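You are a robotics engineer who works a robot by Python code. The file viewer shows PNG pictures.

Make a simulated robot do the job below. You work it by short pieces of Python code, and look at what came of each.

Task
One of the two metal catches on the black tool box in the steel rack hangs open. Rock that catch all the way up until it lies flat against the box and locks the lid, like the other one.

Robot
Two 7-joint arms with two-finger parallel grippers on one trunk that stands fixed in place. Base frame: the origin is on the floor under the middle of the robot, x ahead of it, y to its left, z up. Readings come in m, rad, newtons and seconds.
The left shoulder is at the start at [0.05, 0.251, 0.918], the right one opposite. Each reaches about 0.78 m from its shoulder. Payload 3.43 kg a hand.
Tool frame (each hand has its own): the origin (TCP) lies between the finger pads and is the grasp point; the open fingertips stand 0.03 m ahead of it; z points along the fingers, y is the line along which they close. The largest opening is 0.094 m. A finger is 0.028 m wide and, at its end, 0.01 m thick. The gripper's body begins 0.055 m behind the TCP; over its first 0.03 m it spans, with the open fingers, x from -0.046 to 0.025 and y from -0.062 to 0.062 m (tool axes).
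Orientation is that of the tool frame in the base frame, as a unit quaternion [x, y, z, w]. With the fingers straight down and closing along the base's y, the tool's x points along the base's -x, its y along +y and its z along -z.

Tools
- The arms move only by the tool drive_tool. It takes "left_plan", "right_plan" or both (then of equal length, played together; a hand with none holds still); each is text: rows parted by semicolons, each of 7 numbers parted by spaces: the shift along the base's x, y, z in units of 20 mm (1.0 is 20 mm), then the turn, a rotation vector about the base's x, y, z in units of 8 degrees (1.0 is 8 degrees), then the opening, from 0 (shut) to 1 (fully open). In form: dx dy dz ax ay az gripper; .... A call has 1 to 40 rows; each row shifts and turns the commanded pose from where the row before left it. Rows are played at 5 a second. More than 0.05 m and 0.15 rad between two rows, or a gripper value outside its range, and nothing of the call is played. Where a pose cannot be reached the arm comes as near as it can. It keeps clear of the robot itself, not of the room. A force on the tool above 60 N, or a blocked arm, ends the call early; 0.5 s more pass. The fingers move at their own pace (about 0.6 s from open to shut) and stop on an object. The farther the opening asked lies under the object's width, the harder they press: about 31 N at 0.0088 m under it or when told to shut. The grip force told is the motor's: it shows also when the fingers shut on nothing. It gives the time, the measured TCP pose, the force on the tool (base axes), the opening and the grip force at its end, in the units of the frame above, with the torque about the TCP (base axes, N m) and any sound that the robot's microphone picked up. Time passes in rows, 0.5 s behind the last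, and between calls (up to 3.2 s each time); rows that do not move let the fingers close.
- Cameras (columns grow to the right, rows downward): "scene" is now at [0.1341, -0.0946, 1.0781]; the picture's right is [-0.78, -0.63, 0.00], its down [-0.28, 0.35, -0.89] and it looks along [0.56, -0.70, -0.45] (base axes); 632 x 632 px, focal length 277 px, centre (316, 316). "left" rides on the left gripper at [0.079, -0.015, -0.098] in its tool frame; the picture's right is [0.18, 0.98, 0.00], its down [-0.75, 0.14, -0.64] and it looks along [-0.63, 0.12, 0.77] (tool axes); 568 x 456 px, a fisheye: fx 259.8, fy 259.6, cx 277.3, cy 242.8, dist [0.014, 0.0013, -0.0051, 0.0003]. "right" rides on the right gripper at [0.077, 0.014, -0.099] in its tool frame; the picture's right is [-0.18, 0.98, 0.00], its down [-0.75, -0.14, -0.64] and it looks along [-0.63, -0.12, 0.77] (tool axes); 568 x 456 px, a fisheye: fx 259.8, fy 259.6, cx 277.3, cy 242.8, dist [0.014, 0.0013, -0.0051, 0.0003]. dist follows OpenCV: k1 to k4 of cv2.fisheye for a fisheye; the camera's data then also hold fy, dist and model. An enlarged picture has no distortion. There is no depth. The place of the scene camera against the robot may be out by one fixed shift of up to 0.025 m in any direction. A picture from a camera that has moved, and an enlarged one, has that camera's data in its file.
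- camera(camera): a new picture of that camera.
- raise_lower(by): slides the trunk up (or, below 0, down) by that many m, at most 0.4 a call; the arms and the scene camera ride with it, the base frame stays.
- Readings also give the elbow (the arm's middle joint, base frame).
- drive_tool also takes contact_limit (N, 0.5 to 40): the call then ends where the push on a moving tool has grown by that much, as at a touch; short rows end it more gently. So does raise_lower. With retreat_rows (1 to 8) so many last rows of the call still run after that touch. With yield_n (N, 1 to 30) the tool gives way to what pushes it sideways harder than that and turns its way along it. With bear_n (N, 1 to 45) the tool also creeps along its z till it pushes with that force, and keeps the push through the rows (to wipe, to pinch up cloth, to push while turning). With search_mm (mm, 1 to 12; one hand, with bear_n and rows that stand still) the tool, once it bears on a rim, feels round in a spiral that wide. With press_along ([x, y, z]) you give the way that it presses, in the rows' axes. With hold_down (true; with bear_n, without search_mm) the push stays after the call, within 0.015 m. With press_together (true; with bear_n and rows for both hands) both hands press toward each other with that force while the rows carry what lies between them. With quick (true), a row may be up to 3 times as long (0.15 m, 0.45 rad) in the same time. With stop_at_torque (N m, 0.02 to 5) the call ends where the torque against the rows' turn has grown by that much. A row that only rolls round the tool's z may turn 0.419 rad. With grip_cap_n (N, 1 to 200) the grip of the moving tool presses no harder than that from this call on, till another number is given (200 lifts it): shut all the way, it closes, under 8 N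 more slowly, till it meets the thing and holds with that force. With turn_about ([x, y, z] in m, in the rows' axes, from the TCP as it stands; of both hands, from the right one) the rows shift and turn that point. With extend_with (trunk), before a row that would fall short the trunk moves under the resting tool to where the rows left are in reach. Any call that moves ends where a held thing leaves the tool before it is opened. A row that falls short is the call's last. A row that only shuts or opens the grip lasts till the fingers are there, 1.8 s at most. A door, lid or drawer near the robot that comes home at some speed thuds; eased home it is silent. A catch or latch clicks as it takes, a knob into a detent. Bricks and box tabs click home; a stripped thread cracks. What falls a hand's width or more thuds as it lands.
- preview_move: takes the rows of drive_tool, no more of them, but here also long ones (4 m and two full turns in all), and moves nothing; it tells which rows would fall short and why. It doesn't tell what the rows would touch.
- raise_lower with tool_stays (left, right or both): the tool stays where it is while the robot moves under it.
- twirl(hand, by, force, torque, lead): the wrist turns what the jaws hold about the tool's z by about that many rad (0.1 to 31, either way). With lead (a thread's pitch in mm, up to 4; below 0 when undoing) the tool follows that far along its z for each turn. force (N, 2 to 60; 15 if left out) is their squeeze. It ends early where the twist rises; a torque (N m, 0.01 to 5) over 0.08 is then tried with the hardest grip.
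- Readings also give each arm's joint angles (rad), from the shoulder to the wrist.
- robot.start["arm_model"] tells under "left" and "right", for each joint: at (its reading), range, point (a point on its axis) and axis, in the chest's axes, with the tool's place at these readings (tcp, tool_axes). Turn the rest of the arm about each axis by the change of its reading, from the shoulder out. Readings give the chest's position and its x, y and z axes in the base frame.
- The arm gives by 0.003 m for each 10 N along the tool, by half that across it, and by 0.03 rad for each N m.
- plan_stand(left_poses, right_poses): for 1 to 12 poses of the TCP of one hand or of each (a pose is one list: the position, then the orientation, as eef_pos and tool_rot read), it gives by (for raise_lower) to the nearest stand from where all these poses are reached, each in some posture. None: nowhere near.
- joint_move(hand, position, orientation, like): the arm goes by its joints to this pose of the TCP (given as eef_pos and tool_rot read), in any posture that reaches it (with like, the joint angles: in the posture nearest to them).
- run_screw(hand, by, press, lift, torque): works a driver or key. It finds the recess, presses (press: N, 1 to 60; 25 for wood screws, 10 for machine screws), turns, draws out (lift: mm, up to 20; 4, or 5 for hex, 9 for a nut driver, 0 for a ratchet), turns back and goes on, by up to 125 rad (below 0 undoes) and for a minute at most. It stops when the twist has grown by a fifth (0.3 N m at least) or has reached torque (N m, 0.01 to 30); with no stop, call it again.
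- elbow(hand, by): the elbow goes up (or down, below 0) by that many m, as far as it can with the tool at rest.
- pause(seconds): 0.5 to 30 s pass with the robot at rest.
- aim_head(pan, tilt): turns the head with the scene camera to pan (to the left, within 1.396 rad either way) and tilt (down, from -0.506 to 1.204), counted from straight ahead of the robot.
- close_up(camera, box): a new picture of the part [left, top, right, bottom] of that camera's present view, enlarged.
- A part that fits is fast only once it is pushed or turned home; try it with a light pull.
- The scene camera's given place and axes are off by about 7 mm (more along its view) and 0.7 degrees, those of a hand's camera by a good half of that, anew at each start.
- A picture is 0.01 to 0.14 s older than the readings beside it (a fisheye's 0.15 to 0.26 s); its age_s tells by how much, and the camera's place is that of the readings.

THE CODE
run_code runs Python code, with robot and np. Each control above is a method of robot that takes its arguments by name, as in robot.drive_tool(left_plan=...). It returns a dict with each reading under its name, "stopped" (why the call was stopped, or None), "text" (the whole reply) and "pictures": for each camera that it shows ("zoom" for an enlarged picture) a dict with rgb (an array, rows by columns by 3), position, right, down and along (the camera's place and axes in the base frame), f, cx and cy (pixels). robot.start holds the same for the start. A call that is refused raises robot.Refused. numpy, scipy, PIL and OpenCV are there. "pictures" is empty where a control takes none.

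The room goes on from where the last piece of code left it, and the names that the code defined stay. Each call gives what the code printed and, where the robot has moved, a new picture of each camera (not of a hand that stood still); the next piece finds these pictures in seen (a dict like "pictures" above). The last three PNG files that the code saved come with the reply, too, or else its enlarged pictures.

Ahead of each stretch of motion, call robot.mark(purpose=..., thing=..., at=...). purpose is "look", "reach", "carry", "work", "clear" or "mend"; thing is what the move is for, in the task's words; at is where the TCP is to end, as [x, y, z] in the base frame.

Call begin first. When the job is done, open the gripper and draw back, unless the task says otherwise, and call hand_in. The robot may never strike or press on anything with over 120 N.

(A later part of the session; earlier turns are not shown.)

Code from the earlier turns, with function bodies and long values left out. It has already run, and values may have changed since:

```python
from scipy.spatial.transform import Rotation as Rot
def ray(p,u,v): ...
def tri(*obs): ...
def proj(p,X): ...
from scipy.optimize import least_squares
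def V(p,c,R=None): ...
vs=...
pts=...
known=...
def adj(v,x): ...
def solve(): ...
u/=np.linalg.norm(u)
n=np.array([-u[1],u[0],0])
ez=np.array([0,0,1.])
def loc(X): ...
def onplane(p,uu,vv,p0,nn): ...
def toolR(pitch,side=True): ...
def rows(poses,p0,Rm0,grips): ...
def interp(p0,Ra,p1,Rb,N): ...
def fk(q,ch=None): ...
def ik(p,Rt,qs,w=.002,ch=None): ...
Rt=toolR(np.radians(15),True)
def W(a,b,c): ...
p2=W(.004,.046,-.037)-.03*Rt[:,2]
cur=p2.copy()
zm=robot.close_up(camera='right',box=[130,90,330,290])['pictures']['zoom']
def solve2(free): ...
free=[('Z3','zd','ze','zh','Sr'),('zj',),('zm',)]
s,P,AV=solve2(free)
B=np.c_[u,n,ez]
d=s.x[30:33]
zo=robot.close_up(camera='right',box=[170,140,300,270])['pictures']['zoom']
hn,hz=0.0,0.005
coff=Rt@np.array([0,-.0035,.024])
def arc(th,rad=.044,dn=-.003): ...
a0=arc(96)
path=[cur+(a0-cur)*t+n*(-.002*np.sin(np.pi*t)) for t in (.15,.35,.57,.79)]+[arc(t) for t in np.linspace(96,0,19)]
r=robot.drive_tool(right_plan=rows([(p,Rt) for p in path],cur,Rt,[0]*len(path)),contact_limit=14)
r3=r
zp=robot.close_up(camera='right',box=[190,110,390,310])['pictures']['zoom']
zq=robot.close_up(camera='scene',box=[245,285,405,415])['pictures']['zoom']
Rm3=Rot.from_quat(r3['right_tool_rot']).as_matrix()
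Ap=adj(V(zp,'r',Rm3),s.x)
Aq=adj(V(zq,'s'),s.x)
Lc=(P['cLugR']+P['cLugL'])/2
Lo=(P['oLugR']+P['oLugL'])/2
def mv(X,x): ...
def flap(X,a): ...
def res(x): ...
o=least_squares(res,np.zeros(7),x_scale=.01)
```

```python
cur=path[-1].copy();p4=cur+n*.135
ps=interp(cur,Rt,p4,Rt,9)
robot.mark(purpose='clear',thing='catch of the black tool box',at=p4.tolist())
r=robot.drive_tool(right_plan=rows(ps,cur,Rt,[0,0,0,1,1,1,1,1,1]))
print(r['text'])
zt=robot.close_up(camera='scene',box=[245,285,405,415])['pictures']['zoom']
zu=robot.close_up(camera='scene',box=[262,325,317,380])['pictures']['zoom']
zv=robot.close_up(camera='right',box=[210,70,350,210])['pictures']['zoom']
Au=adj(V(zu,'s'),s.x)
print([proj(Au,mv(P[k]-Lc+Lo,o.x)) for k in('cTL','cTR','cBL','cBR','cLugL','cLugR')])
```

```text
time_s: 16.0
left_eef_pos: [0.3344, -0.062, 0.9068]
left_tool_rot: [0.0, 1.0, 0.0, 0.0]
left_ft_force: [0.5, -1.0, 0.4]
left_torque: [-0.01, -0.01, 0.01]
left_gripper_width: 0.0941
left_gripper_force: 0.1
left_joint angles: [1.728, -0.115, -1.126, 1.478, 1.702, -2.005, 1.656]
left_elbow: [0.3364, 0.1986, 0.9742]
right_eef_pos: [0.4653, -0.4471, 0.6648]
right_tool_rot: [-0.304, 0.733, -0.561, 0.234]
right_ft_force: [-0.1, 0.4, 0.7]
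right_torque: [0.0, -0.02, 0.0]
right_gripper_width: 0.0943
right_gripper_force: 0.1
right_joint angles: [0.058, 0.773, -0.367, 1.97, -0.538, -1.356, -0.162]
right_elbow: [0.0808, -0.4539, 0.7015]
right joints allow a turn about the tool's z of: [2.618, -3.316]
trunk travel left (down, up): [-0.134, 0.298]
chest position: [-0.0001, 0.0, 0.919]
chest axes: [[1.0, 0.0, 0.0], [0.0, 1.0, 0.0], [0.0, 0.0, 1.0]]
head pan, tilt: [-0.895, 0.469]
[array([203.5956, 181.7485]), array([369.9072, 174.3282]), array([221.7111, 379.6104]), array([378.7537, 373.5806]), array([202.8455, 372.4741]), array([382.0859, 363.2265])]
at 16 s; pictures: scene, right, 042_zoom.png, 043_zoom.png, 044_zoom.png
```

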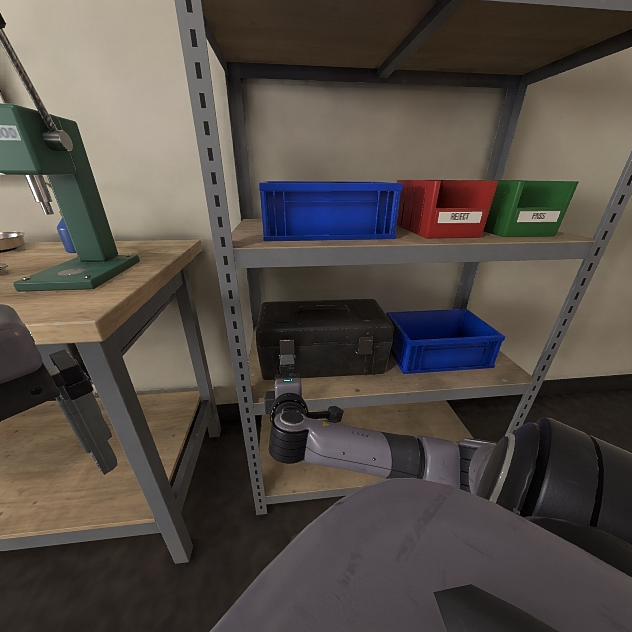

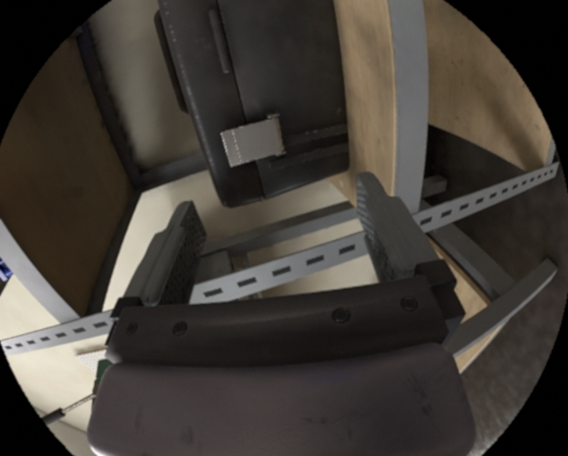

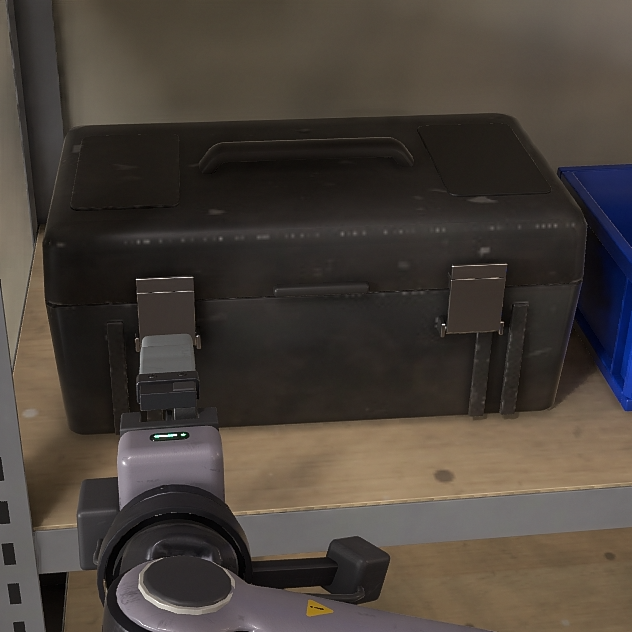

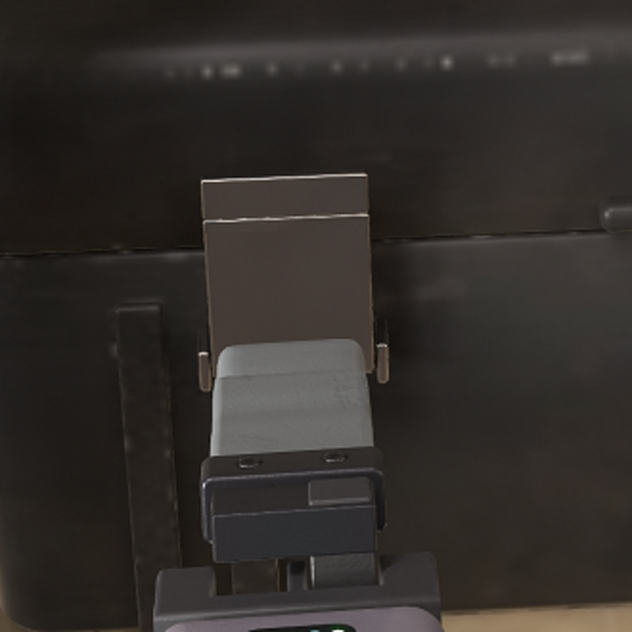

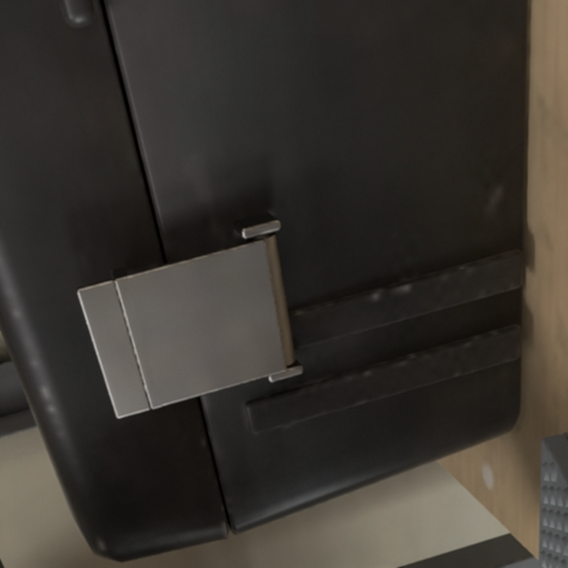

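Request:
hand_in()

```text
Handed in.
```

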